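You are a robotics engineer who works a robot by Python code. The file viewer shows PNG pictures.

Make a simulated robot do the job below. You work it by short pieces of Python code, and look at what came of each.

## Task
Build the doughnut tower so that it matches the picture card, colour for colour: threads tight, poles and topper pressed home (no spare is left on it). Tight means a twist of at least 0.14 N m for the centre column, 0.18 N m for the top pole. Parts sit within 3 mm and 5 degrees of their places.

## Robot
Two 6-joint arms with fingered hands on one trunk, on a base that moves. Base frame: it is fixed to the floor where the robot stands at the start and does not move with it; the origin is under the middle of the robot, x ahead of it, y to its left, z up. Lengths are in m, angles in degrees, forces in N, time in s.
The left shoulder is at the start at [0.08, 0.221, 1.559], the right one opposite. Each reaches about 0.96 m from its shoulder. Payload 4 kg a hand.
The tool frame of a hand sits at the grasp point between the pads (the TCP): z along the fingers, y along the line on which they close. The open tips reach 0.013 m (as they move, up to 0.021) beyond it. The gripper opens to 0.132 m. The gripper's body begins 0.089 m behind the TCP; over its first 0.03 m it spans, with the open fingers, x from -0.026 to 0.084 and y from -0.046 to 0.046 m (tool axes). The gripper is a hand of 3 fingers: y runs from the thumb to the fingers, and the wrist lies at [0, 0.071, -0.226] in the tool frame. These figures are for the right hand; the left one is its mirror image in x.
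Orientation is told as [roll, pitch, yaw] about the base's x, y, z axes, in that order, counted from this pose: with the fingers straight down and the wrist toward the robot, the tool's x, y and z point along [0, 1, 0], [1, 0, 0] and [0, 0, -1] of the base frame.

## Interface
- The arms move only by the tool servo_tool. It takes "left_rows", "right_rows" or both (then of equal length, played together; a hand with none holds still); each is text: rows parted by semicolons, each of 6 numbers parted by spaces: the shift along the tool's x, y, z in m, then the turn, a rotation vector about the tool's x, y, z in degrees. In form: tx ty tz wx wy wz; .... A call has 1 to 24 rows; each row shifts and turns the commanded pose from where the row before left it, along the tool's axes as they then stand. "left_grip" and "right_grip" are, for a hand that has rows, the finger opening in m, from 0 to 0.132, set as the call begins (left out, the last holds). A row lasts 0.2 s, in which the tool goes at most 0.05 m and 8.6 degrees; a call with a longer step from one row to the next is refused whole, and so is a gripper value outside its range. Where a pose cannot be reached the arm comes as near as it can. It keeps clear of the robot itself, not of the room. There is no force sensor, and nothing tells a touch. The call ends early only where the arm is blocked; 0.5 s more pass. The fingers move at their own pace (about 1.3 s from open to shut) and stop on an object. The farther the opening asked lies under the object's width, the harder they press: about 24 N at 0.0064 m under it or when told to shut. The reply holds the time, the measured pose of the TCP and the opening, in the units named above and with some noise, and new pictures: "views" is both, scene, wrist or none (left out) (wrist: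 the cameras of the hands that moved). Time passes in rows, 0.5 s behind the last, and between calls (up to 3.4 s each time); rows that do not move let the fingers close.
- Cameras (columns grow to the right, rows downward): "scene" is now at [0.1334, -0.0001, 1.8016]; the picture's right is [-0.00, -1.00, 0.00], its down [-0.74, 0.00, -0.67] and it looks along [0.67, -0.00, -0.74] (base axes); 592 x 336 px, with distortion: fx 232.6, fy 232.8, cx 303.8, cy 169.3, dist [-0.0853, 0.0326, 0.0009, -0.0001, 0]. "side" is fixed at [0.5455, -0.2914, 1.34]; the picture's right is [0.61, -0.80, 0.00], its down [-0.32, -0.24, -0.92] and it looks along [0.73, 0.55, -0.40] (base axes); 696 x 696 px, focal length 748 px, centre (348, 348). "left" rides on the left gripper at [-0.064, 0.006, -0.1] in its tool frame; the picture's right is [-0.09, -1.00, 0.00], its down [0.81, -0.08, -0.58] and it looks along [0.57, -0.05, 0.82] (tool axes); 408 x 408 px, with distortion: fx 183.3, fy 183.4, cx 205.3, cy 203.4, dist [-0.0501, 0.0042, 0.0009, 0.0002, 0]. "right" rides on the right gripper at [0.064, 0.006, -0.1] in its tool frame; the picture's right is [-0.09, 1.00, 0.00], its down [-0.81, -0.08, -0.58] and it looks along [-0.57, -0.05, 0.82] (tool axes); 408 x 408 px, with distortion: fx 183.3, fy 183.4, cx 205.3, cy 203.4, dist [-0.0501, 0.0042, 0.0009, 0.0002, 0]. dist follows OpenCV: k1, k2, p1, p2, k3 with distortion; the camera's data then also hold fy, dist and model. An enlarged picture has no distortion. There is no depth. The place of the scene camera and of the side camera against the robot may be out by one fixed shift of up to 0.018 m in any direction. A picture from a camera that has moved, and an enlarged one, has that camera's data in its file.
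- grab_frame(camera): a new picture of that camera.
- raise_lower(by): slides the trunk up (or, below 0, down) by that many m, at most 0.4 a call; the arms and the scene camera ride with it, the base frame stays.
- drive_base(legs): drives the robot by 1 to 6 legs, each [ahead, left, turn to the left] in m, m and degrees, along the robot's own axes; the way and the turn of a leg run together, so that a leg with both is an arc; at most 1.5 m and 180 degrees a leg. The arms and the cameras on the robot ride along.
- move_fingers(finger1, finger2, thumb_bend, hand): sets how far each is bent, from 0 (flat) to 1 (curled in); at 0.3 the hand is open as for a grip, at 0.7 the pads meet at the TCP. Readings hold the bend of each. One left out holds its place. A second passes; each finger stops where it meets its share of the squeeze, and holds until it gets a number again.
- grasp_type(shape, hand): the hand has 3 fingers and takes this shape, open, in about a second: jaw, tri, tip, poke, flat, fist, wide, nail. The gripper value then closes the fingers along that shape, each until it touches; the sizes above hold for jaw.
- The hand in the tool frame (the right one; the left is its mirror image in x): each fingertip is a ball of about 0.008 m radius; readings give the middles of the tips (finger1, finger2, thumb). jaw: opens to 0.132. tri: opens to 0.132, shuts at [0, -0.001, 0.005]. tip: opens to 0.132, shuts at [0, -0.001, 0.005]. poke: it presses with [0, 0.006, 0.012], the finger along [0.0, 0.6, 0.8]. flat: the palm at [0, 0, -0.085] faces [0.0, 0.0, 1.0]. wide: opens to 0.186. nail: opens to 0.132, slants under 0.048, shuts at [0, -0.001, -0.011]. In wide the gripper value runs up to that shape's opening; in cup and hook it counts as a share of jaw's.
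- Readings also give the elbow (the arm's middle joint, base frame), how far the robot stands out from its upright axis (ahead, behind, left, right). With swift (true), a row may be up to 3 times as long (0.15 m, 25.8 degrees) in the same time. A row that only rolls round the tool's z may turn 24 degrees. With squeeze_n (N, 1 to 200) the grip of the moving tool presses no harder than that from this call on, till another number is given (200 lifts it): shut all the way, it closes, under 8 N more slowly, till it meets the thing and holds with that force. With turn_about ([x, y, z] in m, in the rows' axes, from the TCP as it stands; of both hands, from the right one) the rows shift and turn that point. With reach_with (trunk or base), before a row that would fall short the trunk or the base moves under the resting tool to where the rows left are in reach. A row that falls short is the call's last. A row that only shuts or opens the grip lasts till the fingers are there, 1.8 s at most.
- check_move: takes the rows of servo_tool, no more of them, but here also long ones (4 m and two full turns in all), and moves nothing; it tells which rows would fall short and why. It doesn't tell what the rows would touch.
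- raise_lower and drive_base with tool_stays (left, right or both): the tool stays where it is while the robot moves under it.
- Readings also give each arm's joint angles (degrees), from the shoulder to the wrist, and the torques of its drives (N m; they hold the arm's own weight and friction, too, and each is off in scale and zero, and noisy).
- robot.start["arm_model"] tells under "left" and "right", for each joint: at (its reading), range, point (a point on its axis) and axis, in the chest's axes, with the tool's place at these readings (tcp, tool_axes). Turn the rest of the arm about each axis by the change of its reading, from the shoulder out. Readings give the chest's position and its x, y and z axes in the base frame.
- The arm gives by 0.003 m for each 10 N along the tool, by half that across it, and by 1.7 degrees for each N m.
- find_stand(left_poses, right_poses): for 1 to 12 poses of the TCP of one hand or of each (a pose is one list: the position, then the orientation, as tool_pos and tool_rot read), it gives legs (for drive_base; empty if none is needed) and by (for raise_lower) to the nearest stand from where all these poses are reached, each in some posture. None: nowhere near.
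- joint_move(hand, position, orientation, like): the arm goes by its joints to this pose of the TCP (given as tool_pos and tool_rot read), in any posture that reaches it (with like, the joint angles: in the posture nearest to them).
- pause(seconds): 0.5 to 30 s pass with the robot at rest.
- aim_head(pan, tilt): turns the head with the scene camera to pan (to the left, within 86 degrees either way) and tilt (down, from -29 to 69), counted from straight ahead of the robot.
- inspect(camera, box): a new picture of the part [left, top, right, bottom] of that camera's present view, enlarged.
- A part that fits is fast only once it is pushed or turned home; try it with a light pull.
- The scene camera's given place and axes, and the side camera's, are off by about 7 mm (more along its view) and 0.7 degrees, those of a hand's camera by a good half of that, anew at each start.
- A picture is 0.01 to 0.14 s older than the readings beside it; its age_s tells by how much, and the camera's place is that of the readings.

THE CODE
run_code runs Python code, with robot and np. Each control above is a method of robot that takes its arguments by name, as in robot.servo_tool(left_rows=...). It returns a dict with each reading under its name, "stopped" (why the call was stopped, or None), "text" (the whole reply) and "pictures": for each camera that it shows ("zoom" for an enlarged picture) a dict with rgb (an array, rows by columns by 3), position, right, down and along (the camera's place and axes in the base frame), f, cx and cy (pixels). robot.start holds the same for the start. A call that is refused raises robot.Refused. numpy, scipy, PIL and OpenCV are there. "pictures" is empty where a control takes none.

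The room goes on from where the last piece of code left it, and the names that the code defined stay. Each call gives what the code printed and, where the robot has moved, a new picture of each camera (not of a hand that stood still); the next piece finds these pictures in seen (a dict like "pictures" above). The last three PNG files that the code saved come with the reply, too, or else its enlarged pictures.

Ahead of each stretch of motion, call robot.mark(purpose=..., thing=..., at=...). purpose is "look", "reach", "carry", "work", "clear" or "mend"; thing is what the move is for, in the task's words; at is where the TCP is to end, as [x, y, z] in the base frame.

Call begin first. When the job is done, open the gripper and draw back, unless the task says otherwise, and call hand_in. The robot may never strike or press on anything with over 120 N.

Request:
begin()

```text
The code runs in /workdir/runs/start0.
t: 0.0
left_tool_pos: [0.6, 0.2215, 0.9411]
left_tool_rot: [-0.1, 0.1, 0.0]
left_finger_gap: 0.1321
left_shape: jaw
left_bend: [0.3, 0.3, 0.3]
left_fingertips: [[-0.012, 0.0737, 0.0052], [0.0122, 0.0741, 0.0055], [-0.0006, -0.0741, 0.0039]]
left_joint angles: [0.0, 38.8, 0.0, 37.1, 0.0, -115.8, 0.0]
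left_joint torques: [0.03, 20.98, 0.68, 6.96, -0.14, -0.58, -0.13]
left_elbow: [0.3418, 0.2225, 1.2882]
right_tool_pos: [0.6, -0.2216, 0.9433]
right_tool_rot: [0.0, 0.2, 0.0]
right_finger_gap: 0.132
right_shape: jaw
right_bend: [0.3, 0.3, 0.3]
right_fingertips: [[0.0117, 0.0745, 0.0051], [-0.0119, 0.0735, 0.0052], [0.0002, -0.0747, 0.0042]]
right_joint angles: [0.0, 38.7, 0.0, 37.4, 0.0, -115.9, 0.0]
right_joint torques: [2.13, 22.69, 1.72, 5.99, 0.06, -0.76, 0.03]
right_elbow: [0.3432, -0.2215, 1.29]
trunk travel left (down, up): [-0.811, 0.029]
robot x, y, heading: [-0.0013, 0.0029, 0.1]
stands out: [0.726, 0.29, 0.293, 0.293]
chest position: [0.0061, -0.0003, 1.5577]
chest axes: [[1.0, 0.0, -0.0036], [0.0, 1.0, 0.0], [0.0036, 0.0, 1.0]]
head pan, tilt: [0.0, 47.5]
at 0 s; pictures: scene, right, left, side
```

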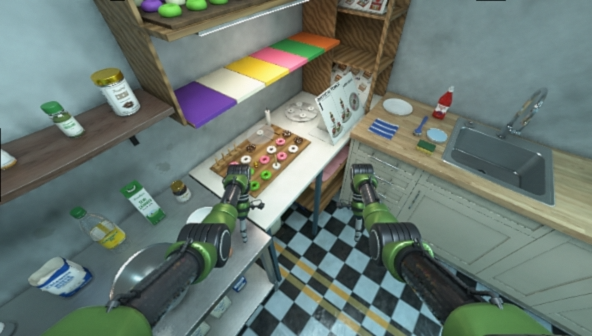

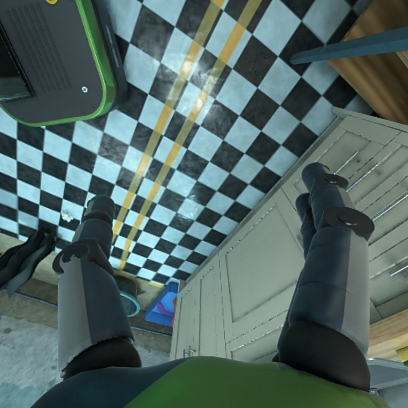

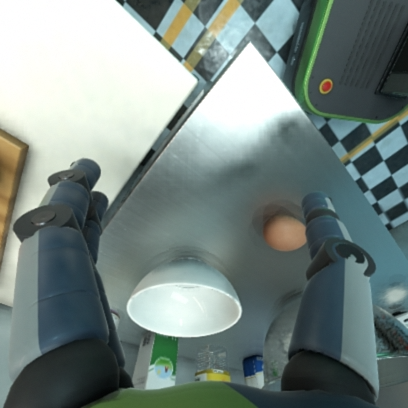

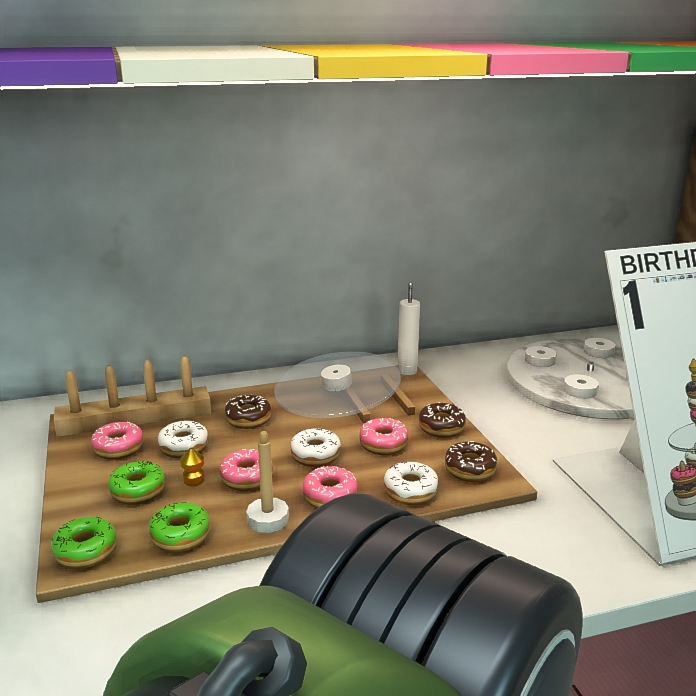

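```python
import json
from PIL import Image
print(robot.start.keys())
print(json.dumps(robot.start['arm_model']))
def save(p,name):
    Image.fromarray(np.asarray(p['rgb']).astype(np.uint8)).save(name)
r=robot.inspect(camera='scene',box=[300,55,385,155])
print(r['text'])
z=r['pictures']['zoom']; print({k:v for k,v in z.items() if k!='rgb'}, z['rgb'].shape)
r=robot.inspect(camera='scene',box=[190,90,340,210])
r=robot.inspect(camera='side',box=[480,230,696,570])
```

```text
dict_keys(['stopped', 'text', 't', 'left_tool_pos', 'left_tool_rot', 'left_finger_gap', 'left_shape', 'left_bend', 'left_fingertips', 'left_joint angles', 'left_joint torques', 'left_elbow', 'right_tool_pos', 'right_tool_rot', 'right_finger_gap', 'right_shape', 'right_bend', 'right_fingertips', 'right_joint angles', 'right_joint torques', 'right_elbow', 'trunk travel left (down, up)', 'robot x, y, heading', 'stands out', 'chest position', 'chest axes', 'head pan, tilt', 'pictures', 'arm_model'])
{"left": {"at": [0.0, 38.79, 0.0, 37.12, -0.01, -115.78, -0.01], "range": [[-107.0, 107.0], [-66.0, 124.0], [0.0, 0.0], [2.0, 147.0], [-164.0, 164.0], [-115.0, 115.0], [-172.0, 172.0]], "point": [[0.074, 0.2208, 0.104], [0.0744, 0.2208, 0.0004], [0.1452, 0.2208, -0.087], [0.3399, 0.2208, -0.2671], [0.437, 0.2208, -0.3302], [0.6628, 0.2208, -0.386], [0.6181, 0.2208, -0.4399]], "axis": [[-0.0036, 0.0, 1.0], [-0.0001, -1.0, 0.0], [0.0, 0.0, 0.0], [-0.0001, -1.0, 0.0], [-0.9708, 0.0, 0.2399], [-0.0001, -1.0, -0.0002], [0.6382, -0.0002, 0.7699]], "slides": [false, false, false, false, false, false, false], "tcp": [0.5935, 0.2208, -0.612], "tool_axes": [[0.0002, 1.0, 0.0001], [1.0, -0.0002, 0.006], [0.006, 0.0001, -1.0]]}, "right": {"at": [0.0, 38.71, 0.0, 37.37, 0.0, -115.95, 0.0], "range": [[-107.0, 107.0], [-66.0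, 124.0], [0.0, 0.0], [2.0, 147.0], [-164.0, 164.0], [-115.0, 115.0], [-172.0, 172.0]], "point": [[0.074, -0.2208, 0.104], [0.0744, -0.2208, 0.0004], [0.1451, -0.2208, -0.0871], [0.3395, -0.2208, -0.2675], [0.4368, -0.2208, -0.3303], [0.6628, -0.2208, -0.3854], [0.6181, -0.2208, -0.4393]], "axis": [[0.0036, 0.0, -1.0], [0.0, -1.0, 0.0], [0.0, 0.0, 0.0], [0.0, -1.0, 0.0], [0.9715, 0.0, -0.237], [0.0, -1.0, 0.0], [-0.6382, 0.0, -0.7699]], "slides": [false, false, false, false, false, false, false], "tcp": [0.5934, -0.2208, -0.6115], "tool_axes": [[0.0, 1.0, -0.0001], [1.0, 0.0, 0.006], [0.006, -0.0001, -1.0]]}}
3.24 times; it has an f, cx and cy of its own
{'position': array([ 1.3340e-01, -1.0000e-04,  1.8016e+00]), 'right': array([-6.e-04, -1.e+00,  0.e+00]), 'down': array([-7.391e-01,  5.000e-04, -6.735e-01]), 'along': array([ 6.735e-01, -4.000e-04, -7.391e-01]), 'f': 752.7, 'cx': 166.9, 'cy': 380.9, 'age_s': 0.125} (335, 592, 3)
at 0 s; pictures: 002_zoom.png, 003_zoom.png, 004_zoom.png
```

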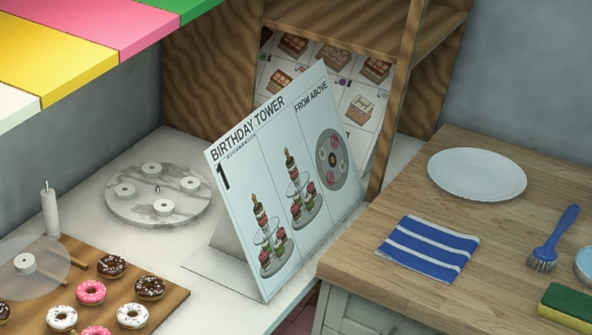

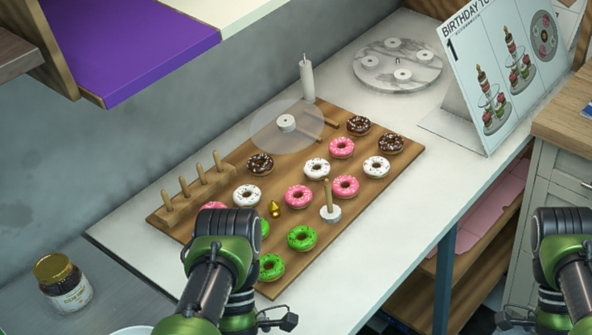

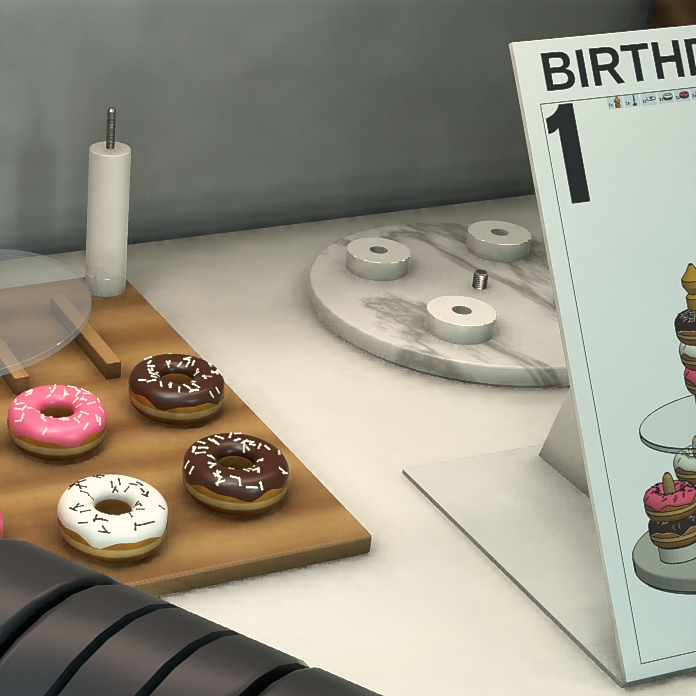

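```python
import cv2
def zoom(cam,box,name=None,scale=1):
    r=robot.inspect(camera=cam,box=[int(b) for b in box])
    z=r['pictures']['zoom']
    if name:
        im=np.asarray(z['rgb']).astype(np.uint8)
        if scale!=1: im=cv2.resize(im,None,fx=scale,fy=scale,interpolation=cv2.INTER_CUBIC)
        Image.fromarray(im).save(name)
    return z
z1=zoom('scene',[325,90,370,146],'a.png',2.5)
z2=zoom('side',[600,350,696,530],'b.png',1.3)
z3=zoom('side',[0,310,300,610],'c.png',1.3)
print(z1['f'],z2['f'])
```

```text
1359.0 2893.1
at 0 s; pictures: a.png, b.png, c.png
```

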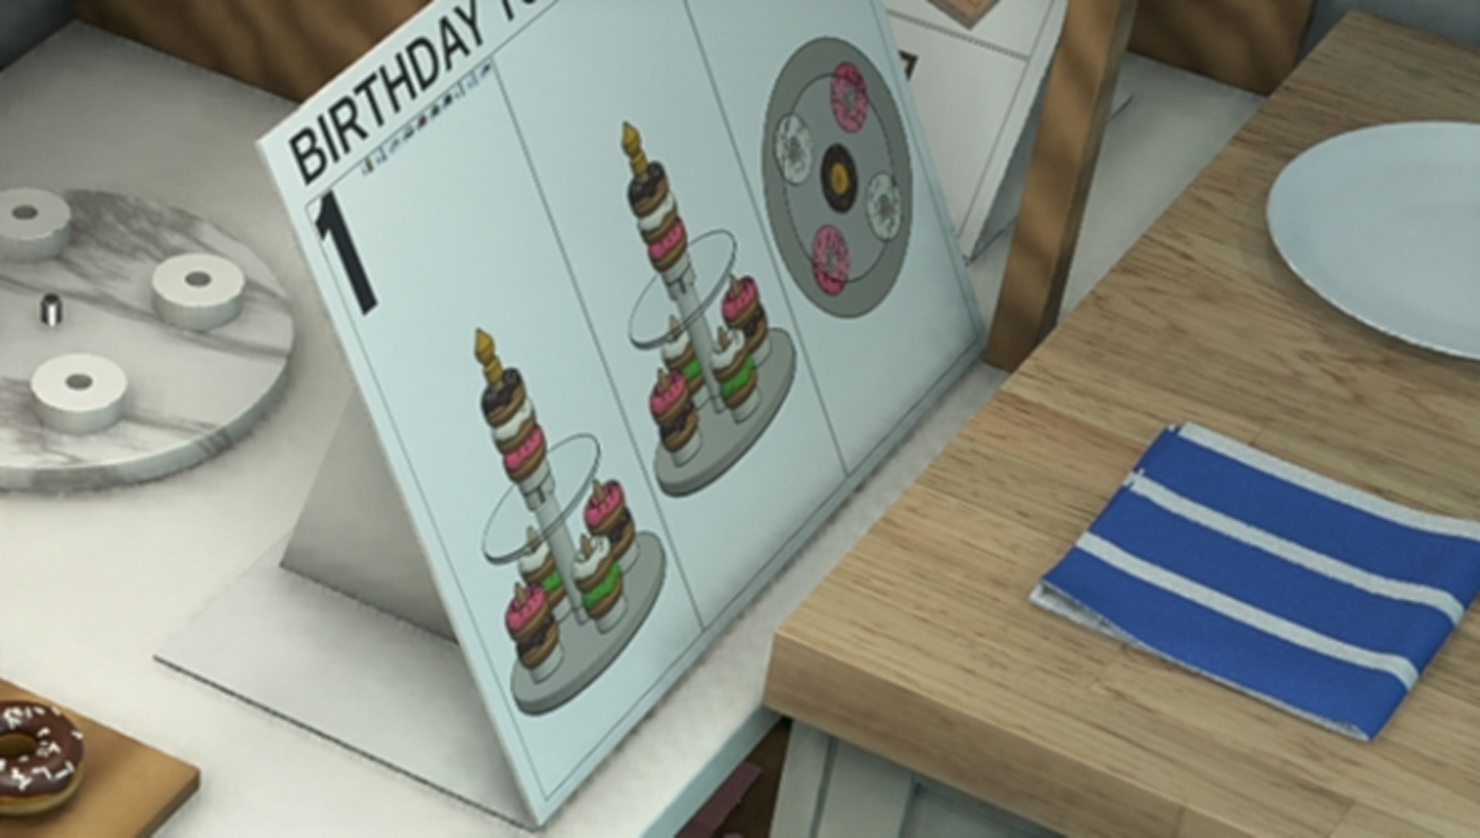

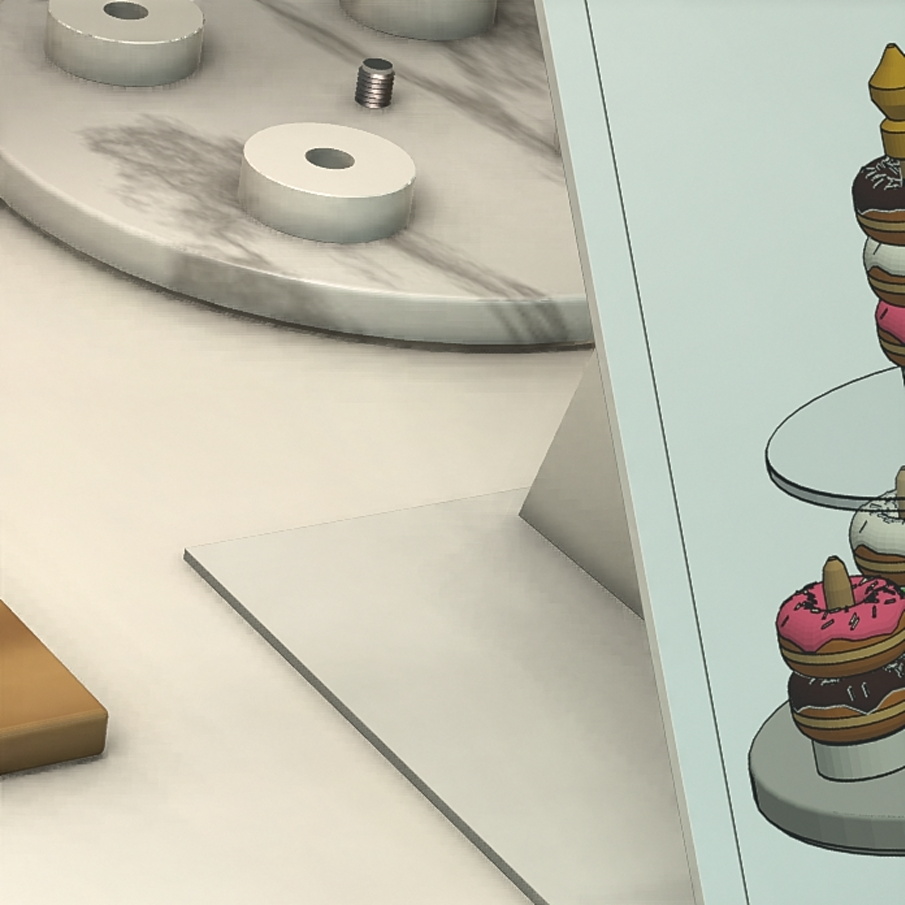

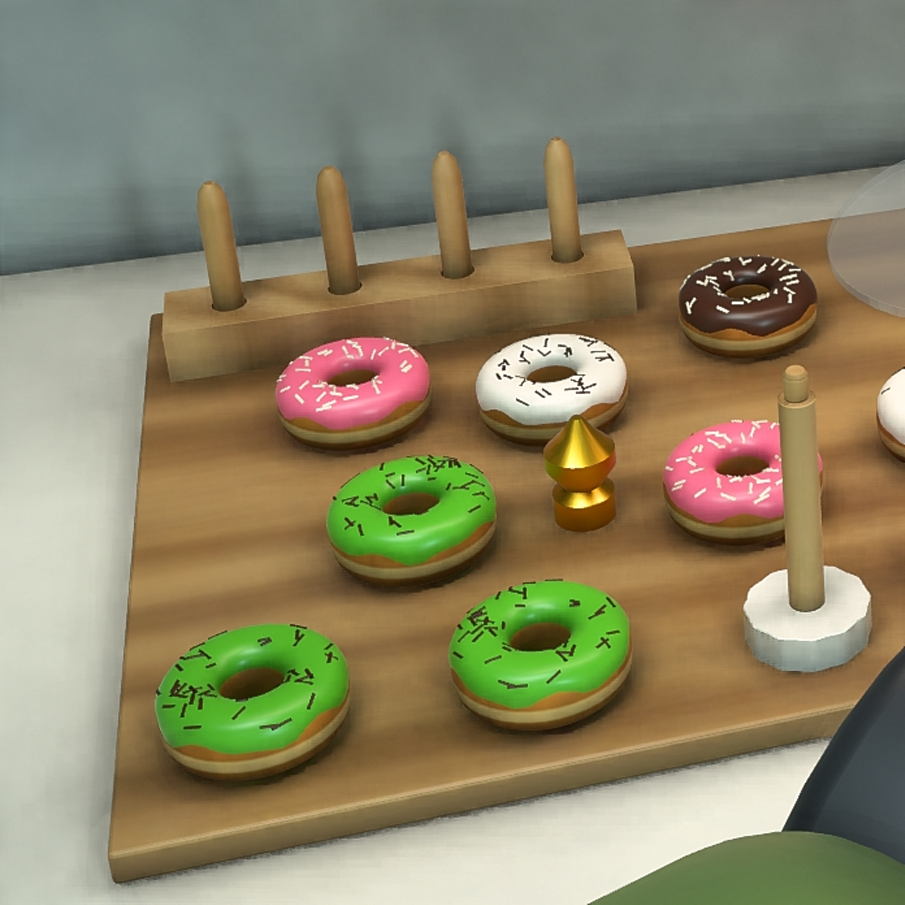

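```python
z1=zoom('scene',[315,68,375,146])
print(z1['f'],z1['cx'],z1['cy'])
ims=[]
zc=zoom('scene',[330,95,364,128])
Image.fromarray(cv2.resize(zc['rgb'].astype(np.uint8),None,fx=3,fy=3,interpolation=cv2.INTER_CUBIC)).save('a.png')
z2=zoom('side',[610,240,696,326],'b.png',1.3)
z3=zoom('side',[260,270,450,460],'c.png',1.3)
```

```text
967.8 120.9 431.5
at 0 s; pictures: a.png, b.png, c.png
```

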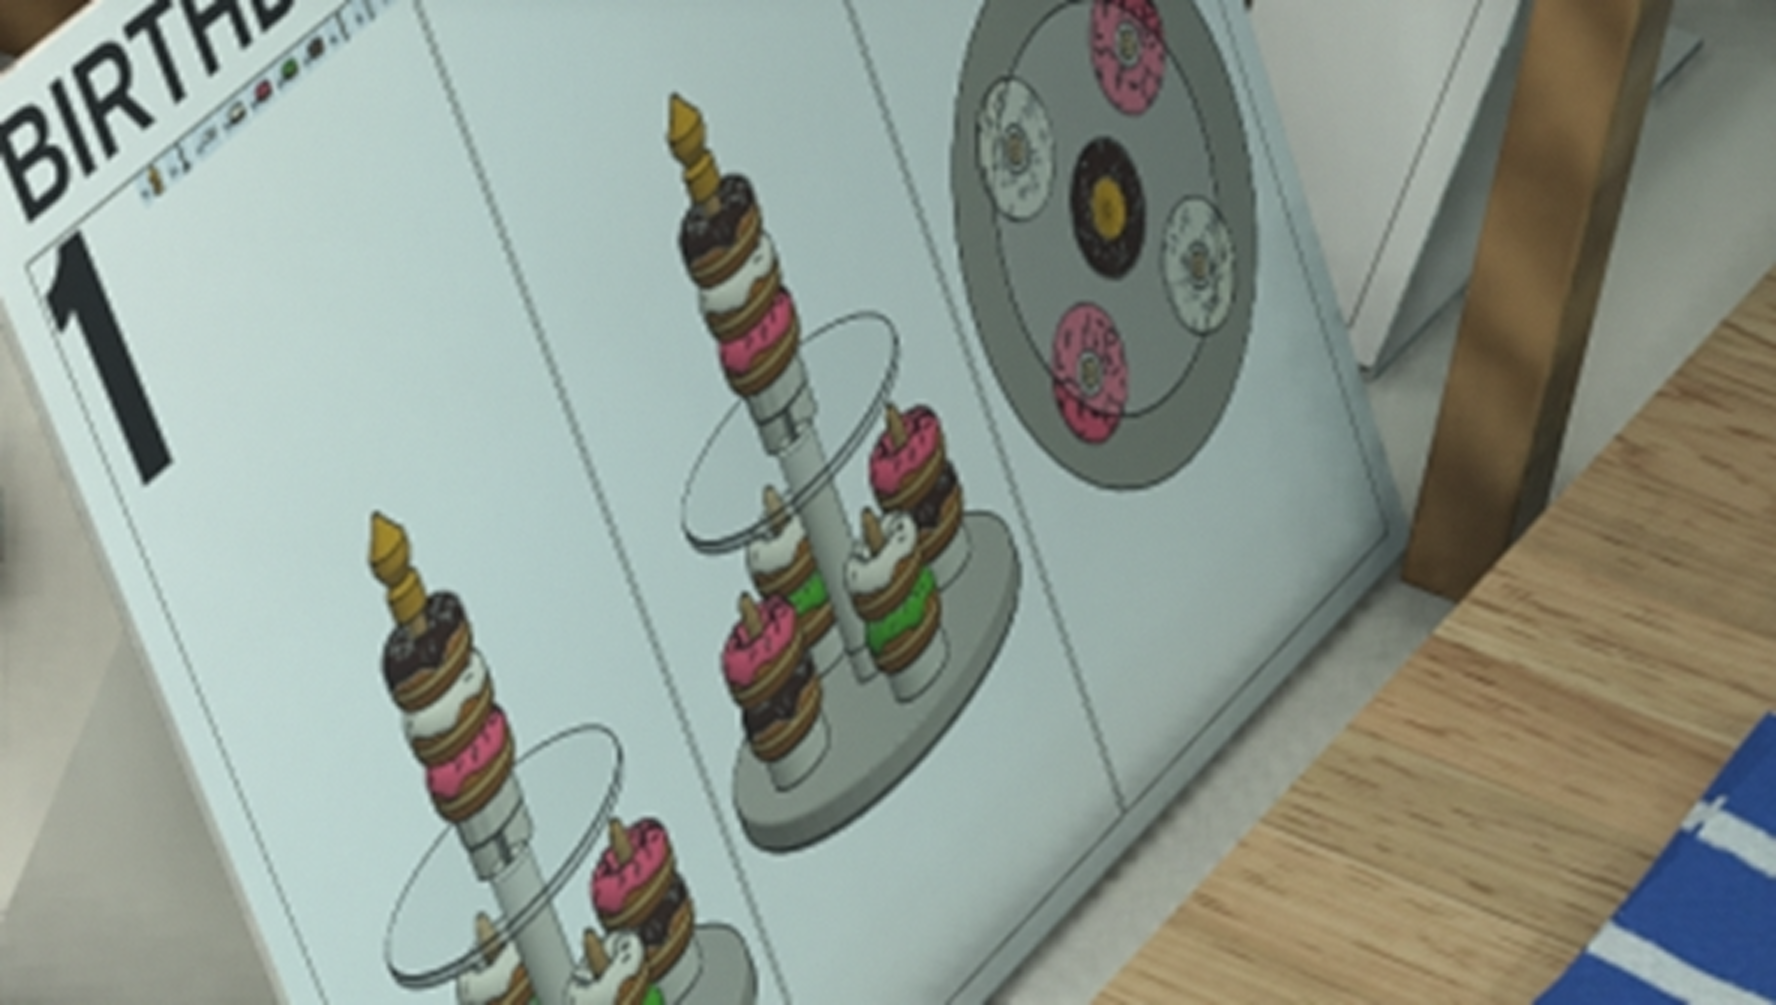

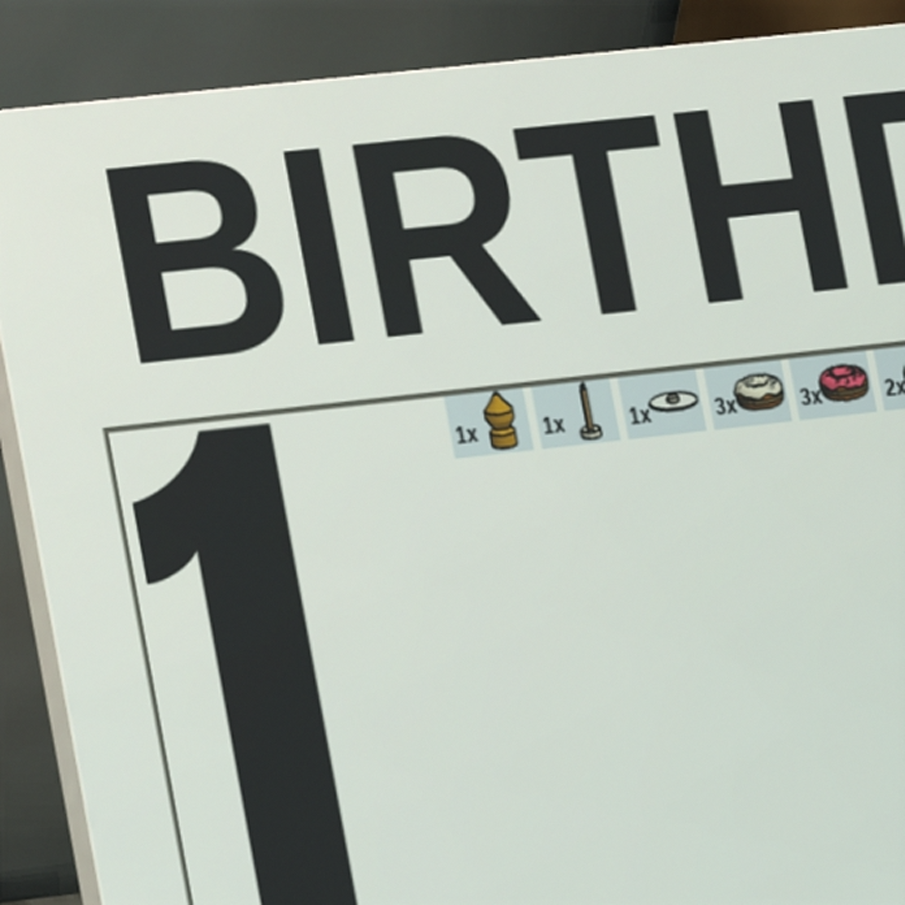

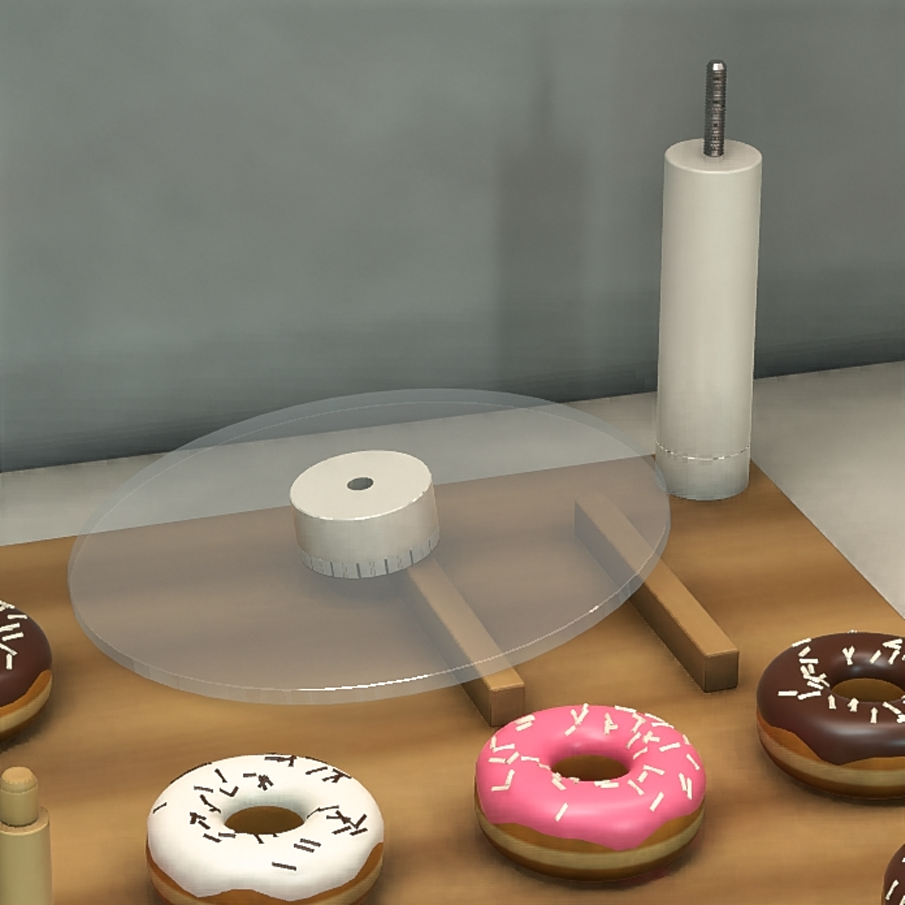

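```python
from scipy.spatial.transform import Rotation as Rot
from scipy.optimize import least_squares
np.set_printoptions(precision=4,suppress=True,linewidth=160)
sA=zoom('scene',[205,120,305,177],'a.png',2.5)
sB=zoom('scene',[245,95,330,143],'b.png',2.5)
sC=zoom('scene',[215,150,300,198],'c.png',2.5)
for z in (sA,sB,sC): print(z['f'],z['cx'],z['cy'])
print({k:{a:b for a,b in v.items() if a!='rgb'} for k,v in robot.start['pictures'].items()})
```

```text
1340.8 582.5 289.7
1589.2 409.2 514.5
1599.0 618.0 134.9
{'scene': {'position': array([ 0.1334, -0.0001,  1.8016]), 'right': array([-0.0006, -1.    ,  0.    ]), 'down': array([-0.7391,  0.0005, -0.6735]), 'along': array([ 0.6735, -0.0004, -0.7391]), 'f': 232.6, 'cx': 303.8, 'cy': 169.3, 'fy': 232.8, 'dist': array([-0.0853,  0.0326,  0.0009, -0.0001,  0.    ]), 'model': 'radial', 'age_s': 0.125}, 'right': {'position': array([ 0.6068, -0.156 ,  1.0414]), 'right': array([ 0.9958, -0.0912, -0.0016]), 'down': array([-0.0738, -0.8153,  0.5744]), 'along': array([-0.0537, -0.5719, -0.8186]), 'f': 183.3, 'cx': 205.3, 'cy': 203.4, 'fy': 183.4, 'dist': array([-0.0501,  0.0042,  0.0009,  0.0002,  0.    ]), 'model': 'radial', 'age_s': 0.117}, 'left': {'position': array([0.6056, 0.1549, 1.041 ]), 'right': array([-0.9957, -0.0928,  0.0024]), 'down': array([-0.0746,  0.8148,  0.575 ]), 'along': array([-0.0553,  0.5723, -0.8182]), 'f': 183.3, 'cx': 205.3, 'cy': 203.4, 'fy': 183.4, 'dist': array([-0.0501,  0.0042,  0.0009,  0.0002,  0.    ]), 'model': 'radial', 'age_s': 0.127}, 'side': {'position': array([ 0.5455, -0.2914,  1.34  ]), 'right': array([ 0.6058, -0.7956,  0.    ]), 'down': array([-0.3204, -0.2439, -0.9153]), 'along': array([ 0.7283,  0.5545, -0.4027]), 'f': 748.2, 'cx': 348.0, 'cy': 348.0, 'age_s': 0.102}}
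at 0 s; pictures: a.png, b.png, c.png
```

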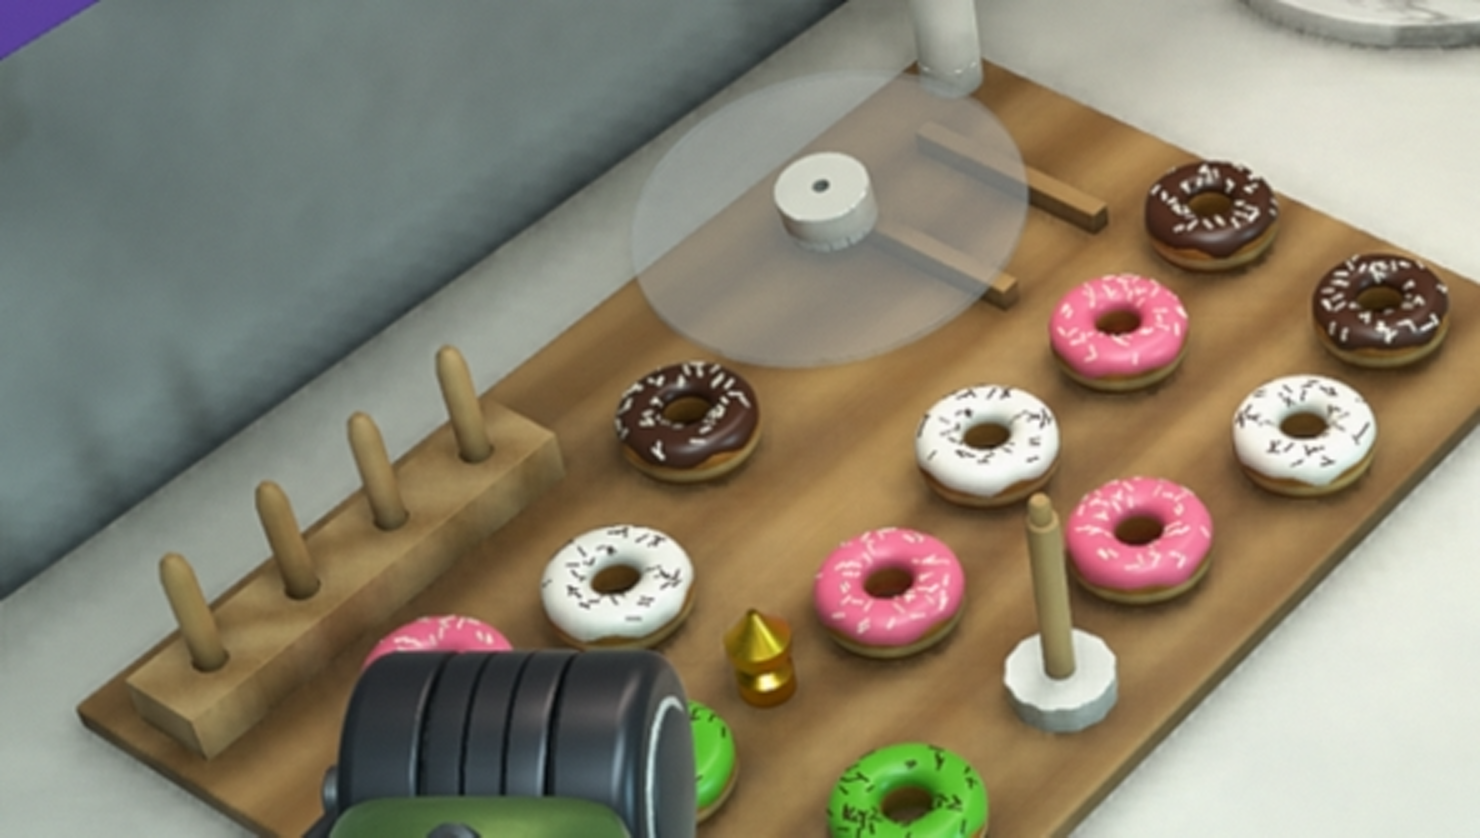

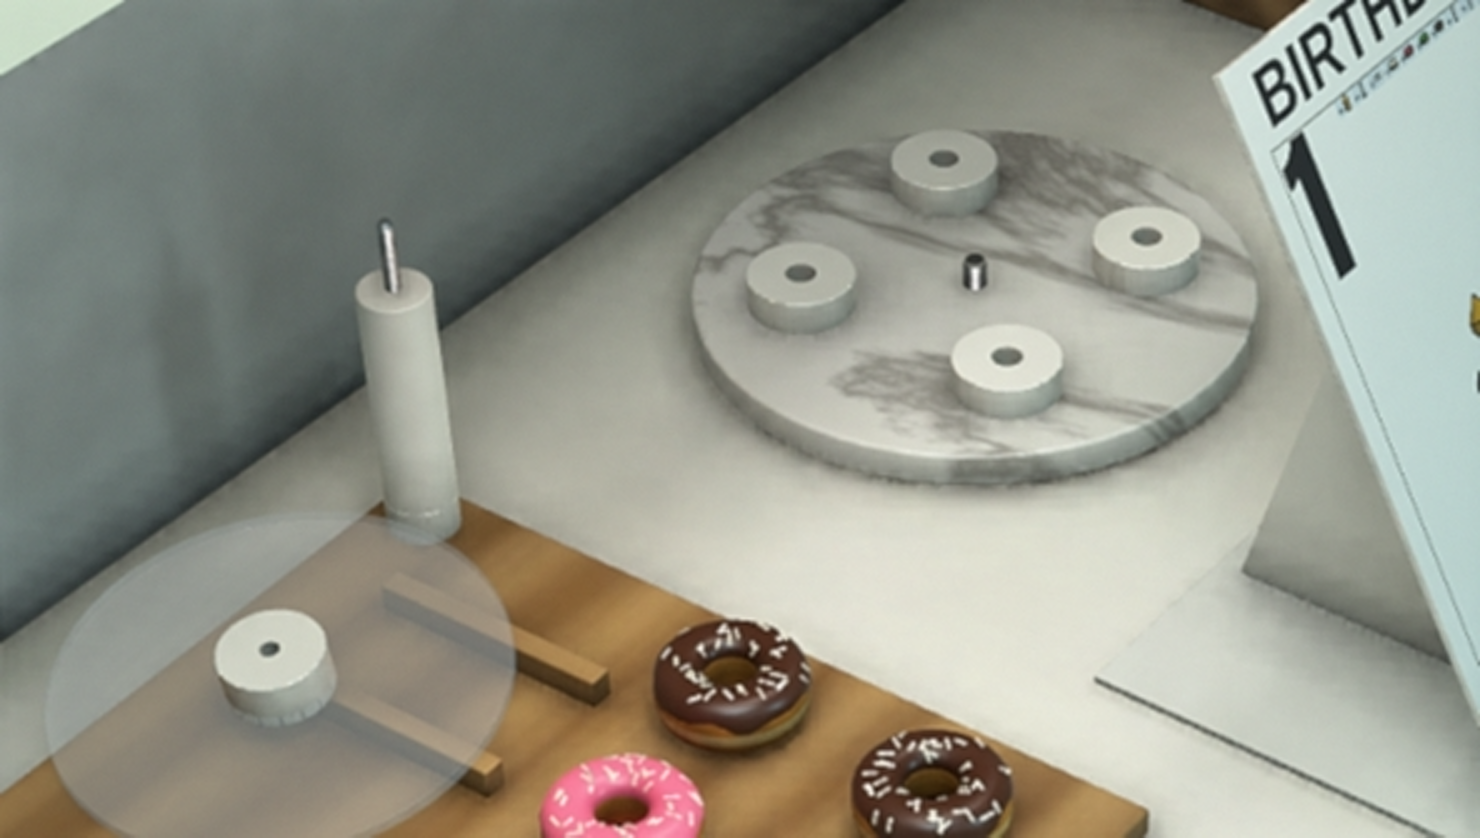

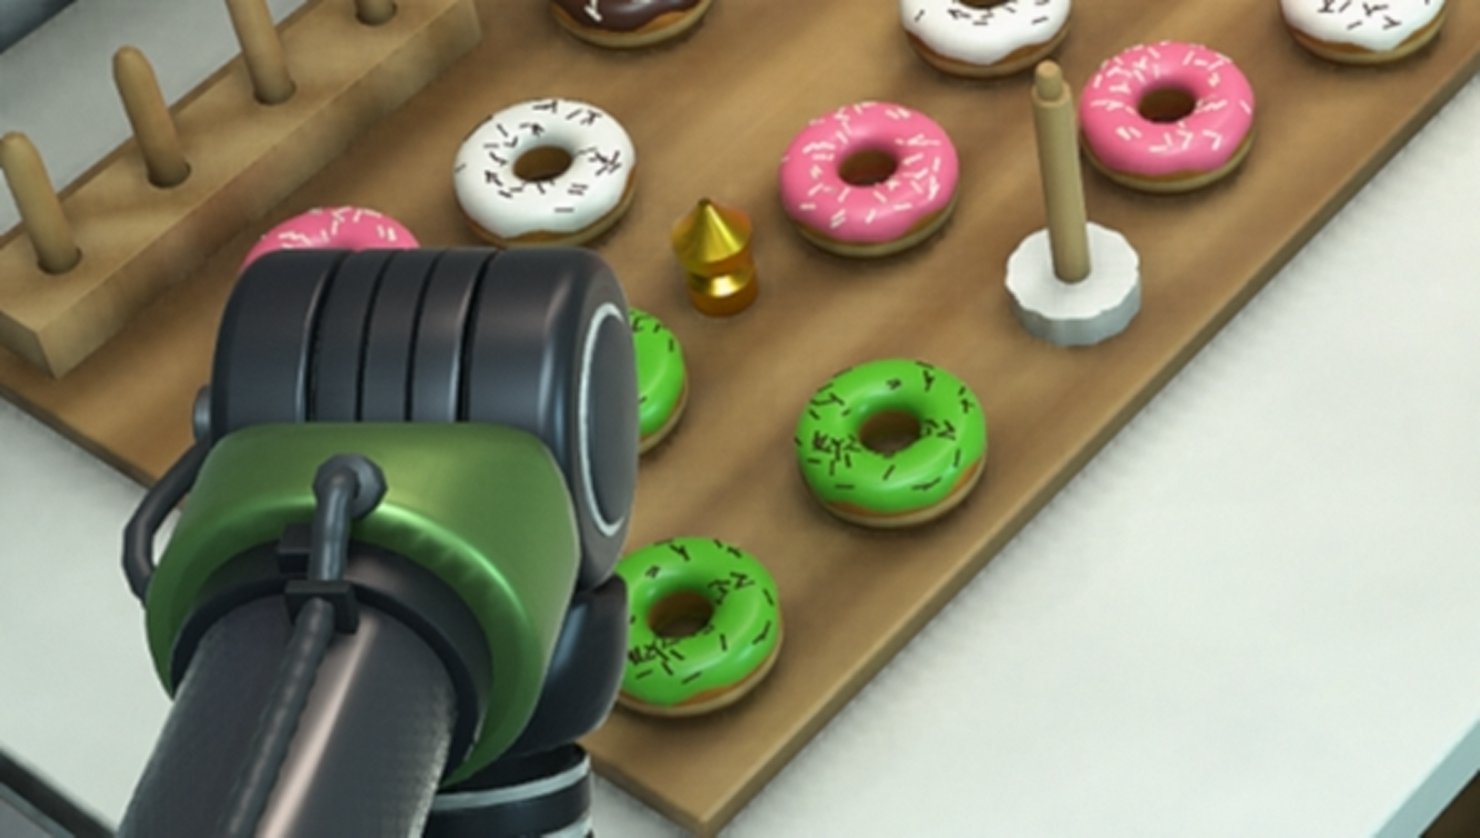

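```python
dA=zoom('side',[0,310,300,610],'a.png',1.5)
dB=zoom('side',[260,270,550,560],'b.png',1.5)
dC=zoom('side',[490,290,650,450],'c.png',1.5)
for z in (dA,dB,dC): print(z['f'],z['cx'],z['cy'])
```

```text
1735.8 807.4 88.2
1795.7 211.2 187.2
3254.7 -617.7 252.3
at 0 s; pictures: a.png, b.png, c.png
```

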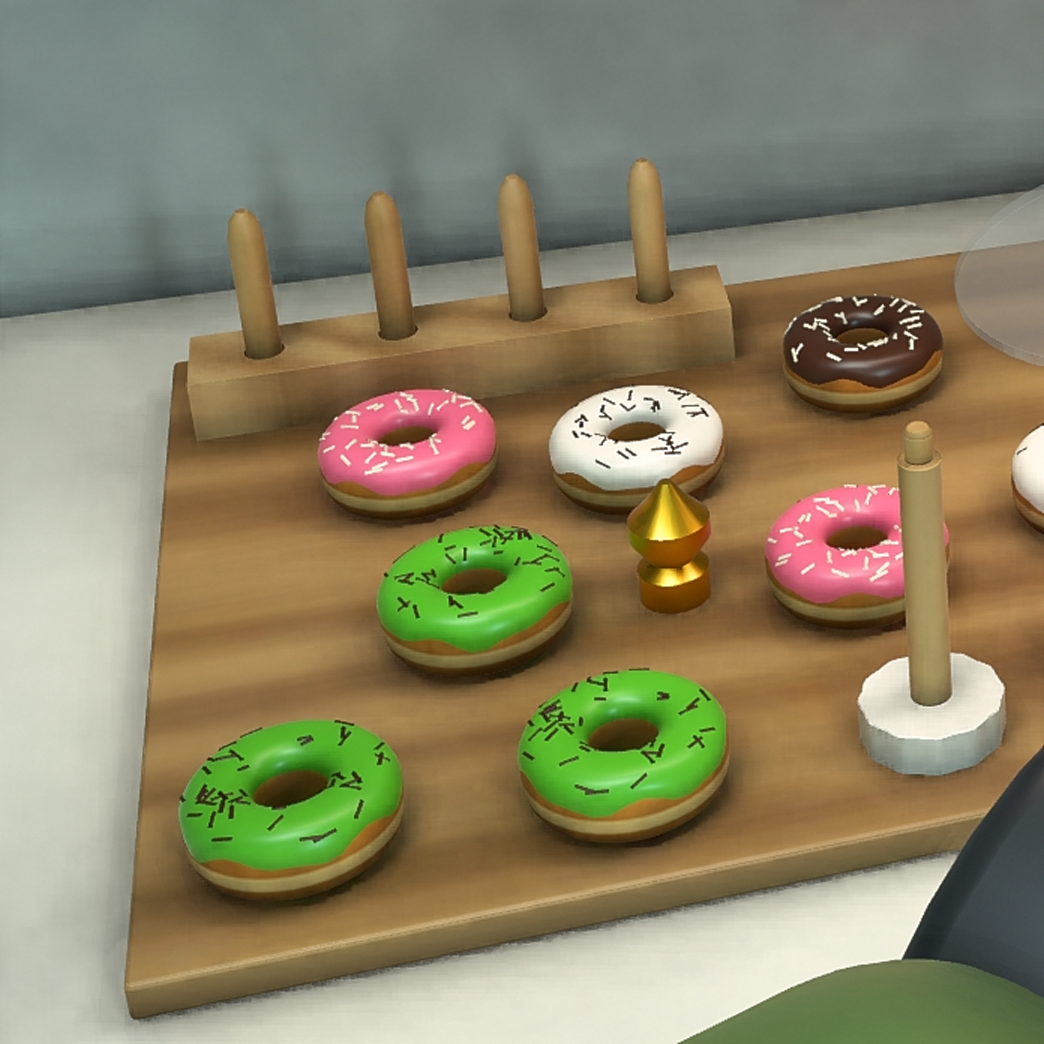

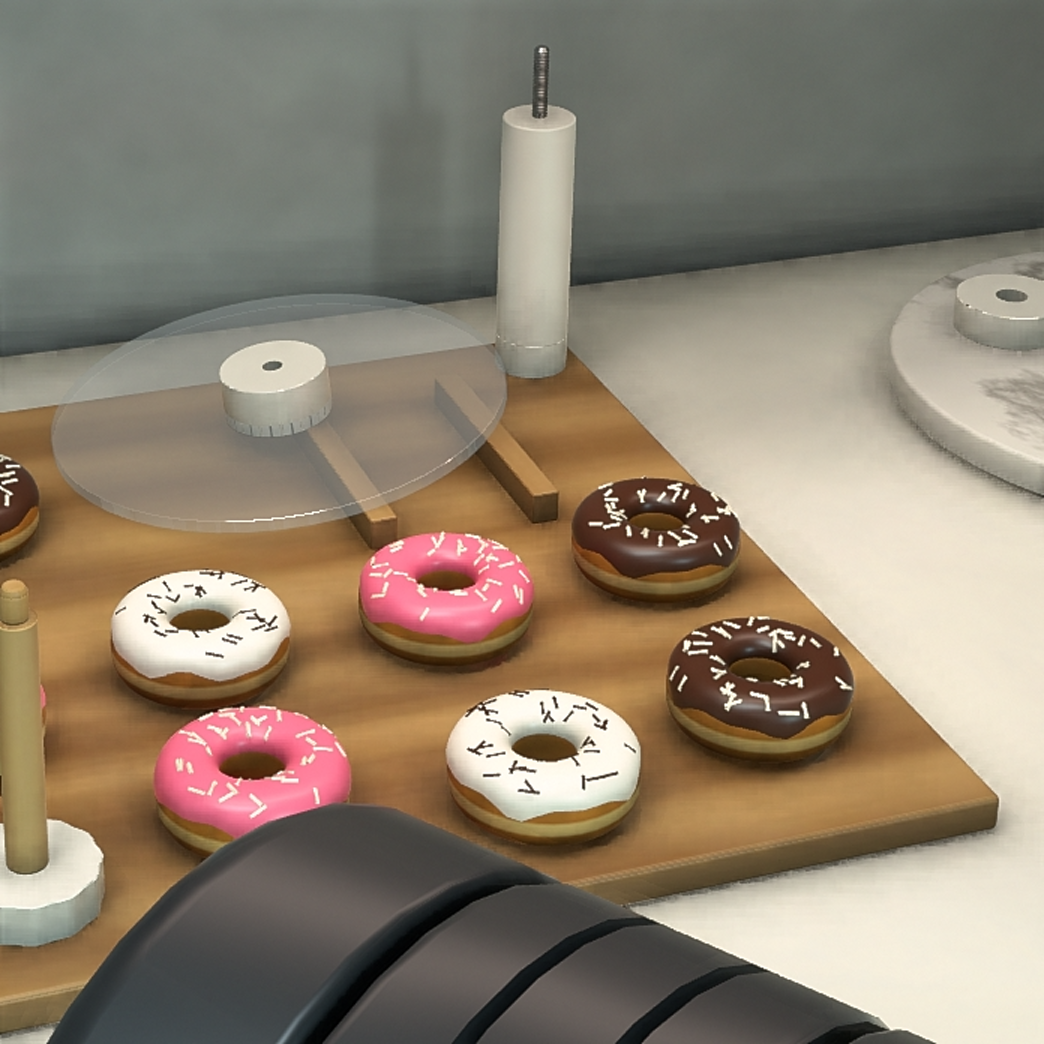

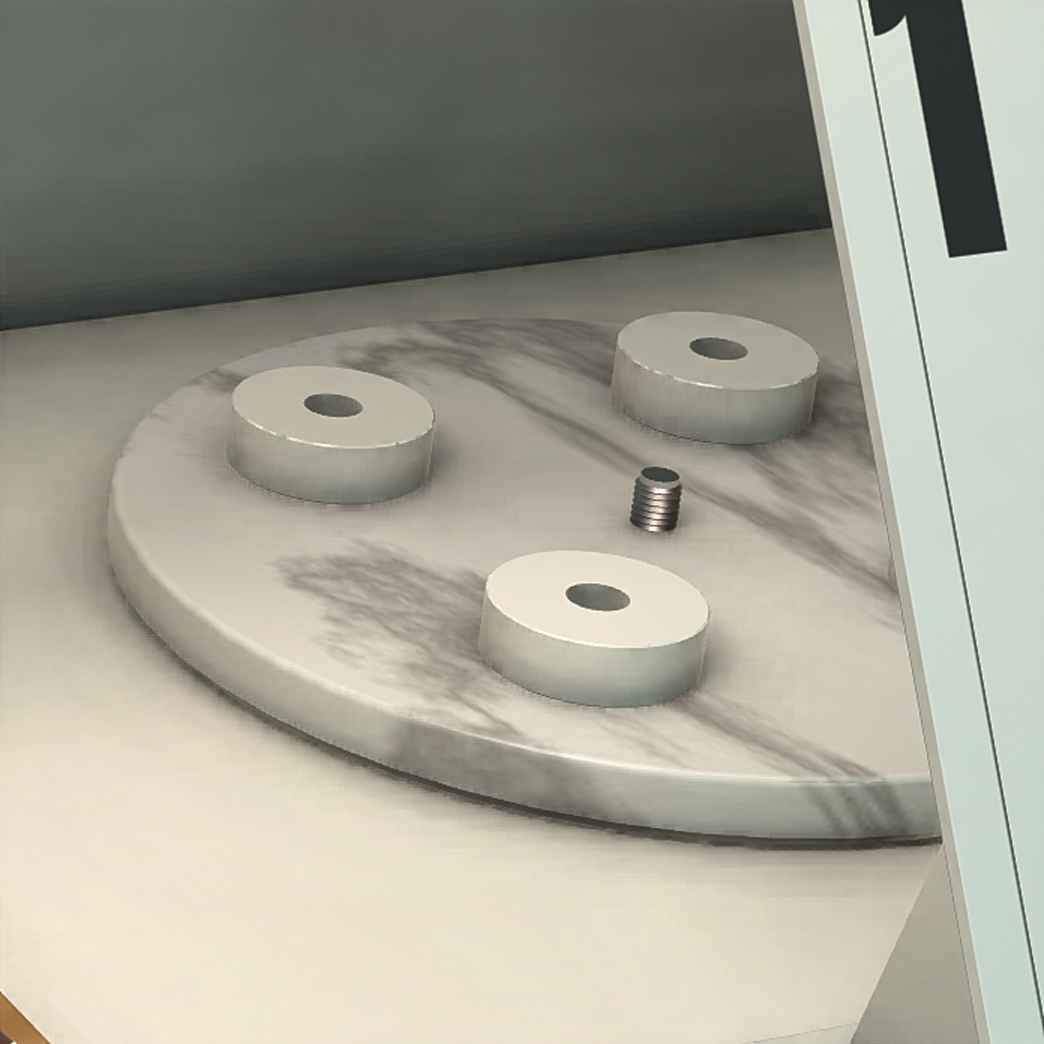

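```python
def ray(c,u,v,s=1):
    u/=s; v/=s
    x=(u-c['cx'])/c['f']; y=(v-c['cy'])/c.get('fy',c['f'])
    if 'dist' in c and c['dist'] is not None:
        p=cv2.undistortPoints(np.array([[[x,y]]],float),np.eye(3),np.array(c['dist'],float))[0,0]; x,y=p
    d=np.array(c['along'])+x*np.array(c['right'])+y*np.array(c['down'])
    return np.array(c['position'],float),d/np.linalg.norm(d)
def tri(*rays):
    A=np.zeros((3,3));b=np.zeros(3)
    for o,d in rays:
        M=np.eye(3)-np.outer(d,d);A+=M;b+=M@o
    p=np.linalg.solve(A,b)
    return p,[np.linalg.norm(np.cross(p-o,d)) for o,d in rays]
def onz(r,z):
    o,d=r; return o+d*(z-o[2])/d[2]
def proj(c,P,s=1):
    P=np.atleast_2d(P)-np.array(c['position'])
    x=P@np.array(c['right']);y=P@np.array(c['down']);z=P@np.array(c['along'])
    x=x/z;y=y/z
    if 'dist' in c and c['dist'] is not None:
        k1,k2,p1,p2,k3=c['dist'];r2=x*x+y*y;g=1+k1*r2+k2*r2*r2+k3*r2**3
        x,y=x*g+2*p1*x*y+p2*(r2+2*x*x),y*g+p1*(r2+2*y*y)+2*p2*x*y
    return np.stack([(x*c['f']+c['cx'])*s,(y*c.get('fy',c['f'])+c['cy'])*s],1)
M={
'pole1':((sA,171,555,2.5),(dA,242,211,1.5)),
'pole2':((sA,266,483,2.5),(dA,379,194,1.5)),
'pole3':((sA,358,414,2.5),(dA,513,177,1.5)),
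'pole4':((sA,447,348,2.5),(dA,643,161,1.5)),
'pole1b':((sA,209,660,2.5),(dA,264,349,1.5)),
'pole4b':((sA,476,453,2.5),(dA,655,295,1.5)),
'topper':((sA,753,610,2.5),(dA,666,480,1.5)),
'toppole':((sA,1039,499,2.5),(dA,918,426,1.5)),
'toppoleb':((sA,1060,670,2.5),(dA,932,697,1.5)),
'hub':((sA,821,186,2.5),(dB,273,366,1.5)),
'colstud':((sB,384,221,2.5),(dB,542,47,1.5)),
'coltop':((sB,393,290,2.5),(dB,540,116,1.5)),
'sockL':((sB,800,273,2.5),(dC,333,405,1.5)),
'sockB':((sB,944,159,2.5),(dC,718,349,1.5)),
'sockF':((sB,1007,356,2.5),(dC,598,597,1.5)),
'stud':((sB,974,259,2.5),(dC,660,474,1.5)),
'trayFL':((sC,706,822,2.5),(dA,127,992,1.5)),
'trayFR':((sB,1146,810,2.5),(dB,998,797,1.5)),
'trayBL':((sA,78,709,2.5),(dA,175,364,1.5)),
'rail1':((sA,1005,292,2.5),(dB,374,523,1.5)),
'rail2':((sA,1094,214,2.5),(dB,533,496,1.5)),
'rackFL':((sA,195,716,2.5),(dA,188,384,1.5)),
'rackFR':((sA,556,434,2.5),(dA,732,309,1.5)),
}
P0={}
for k,(a,b) in M.items():
    p,e=tri(ray(*a),ray(*b));P0[k]=p;print(k,p,np.round(e,4))
```

```text
pole1 [0.9841 0.4583 0.9576] [0.0003 0.0003]
pole2 [1.0216 0.4334 0.9572] [0.0004 0.0004]
pole3 [1.0592 0.4082 0.9569] [0.0003 0.0003]
pole4 [1.0965 0.3827 0.9566] [0.0004 0.0004]
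pole1b [0.9844 0.4597 0.9033] [0. 0.]
pole4b [1.0964 0.3833 0.9025] [0.0002 0.0002]
topper [0.9908 0.2569 0.9222] [0.0005 0.0005]
toppole [0.989  0.1467 0.9806] [0.0002 0.0002]
toppoleb [0.9897 0.1472 0.8911] [0.0006 0.0006]
hub [1.2529 0.2672 0.9095] [0.0005 0.0005]
colstud [1.3669 0.2268 1.0111] [0.0002 0.0002]
coltop [1.3666 0.2267 0.9831] [0.0002 0.0002]
sockL [1.5112 0.0889 0.8944] [0.0004 0.0004]
sockB [1.5959 0.0321 0.8938] [0.0004 0.0004]
sockF [1.4549 0.0055 0.8936] [0.0004 0.0004]
stud [1.5257 0.019  0.8916] [0.0003 0.0003]
trayFL [0.7881 0.2349 0.8799] [0.0009 0.0009]
trayFR [ 1.2068 -0.0443  0.8741] [0.0002 0.0002]
trayBL [0.9802 0.5136 0.8811] [0. 0.]
rail1 [1.2075 0.1875 0.8899] [0.0005 0.0005]
rail2 [1.2568 0.154  0.8906] [0.001 0.001]
rackFL [0.9534 0.4565 0.9051] [0.0009 0.0009]
rackFR [1.1073 0.3542 0.9019] [0.0006 0.0006]
at 0 s; pictures: none, as the robot has not moved
```

```python
sD=zoom('scene',[150,0,400,141],'a.png',2.5)
sE=zoom('scene',[170,110,470,280],'b.png',2.5)
dD=robot.grab_frame(camera='side')['pictures']['side']
Image.fromarray(cv2.resize(dD['rgb'].astype(np.uint8),None,fx=2,fy=2,interpolation=cv2.INTER_CUBIC)).save('c.png')
```

```text
at 0 s; pictures: a.png, b.png, c.png
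```

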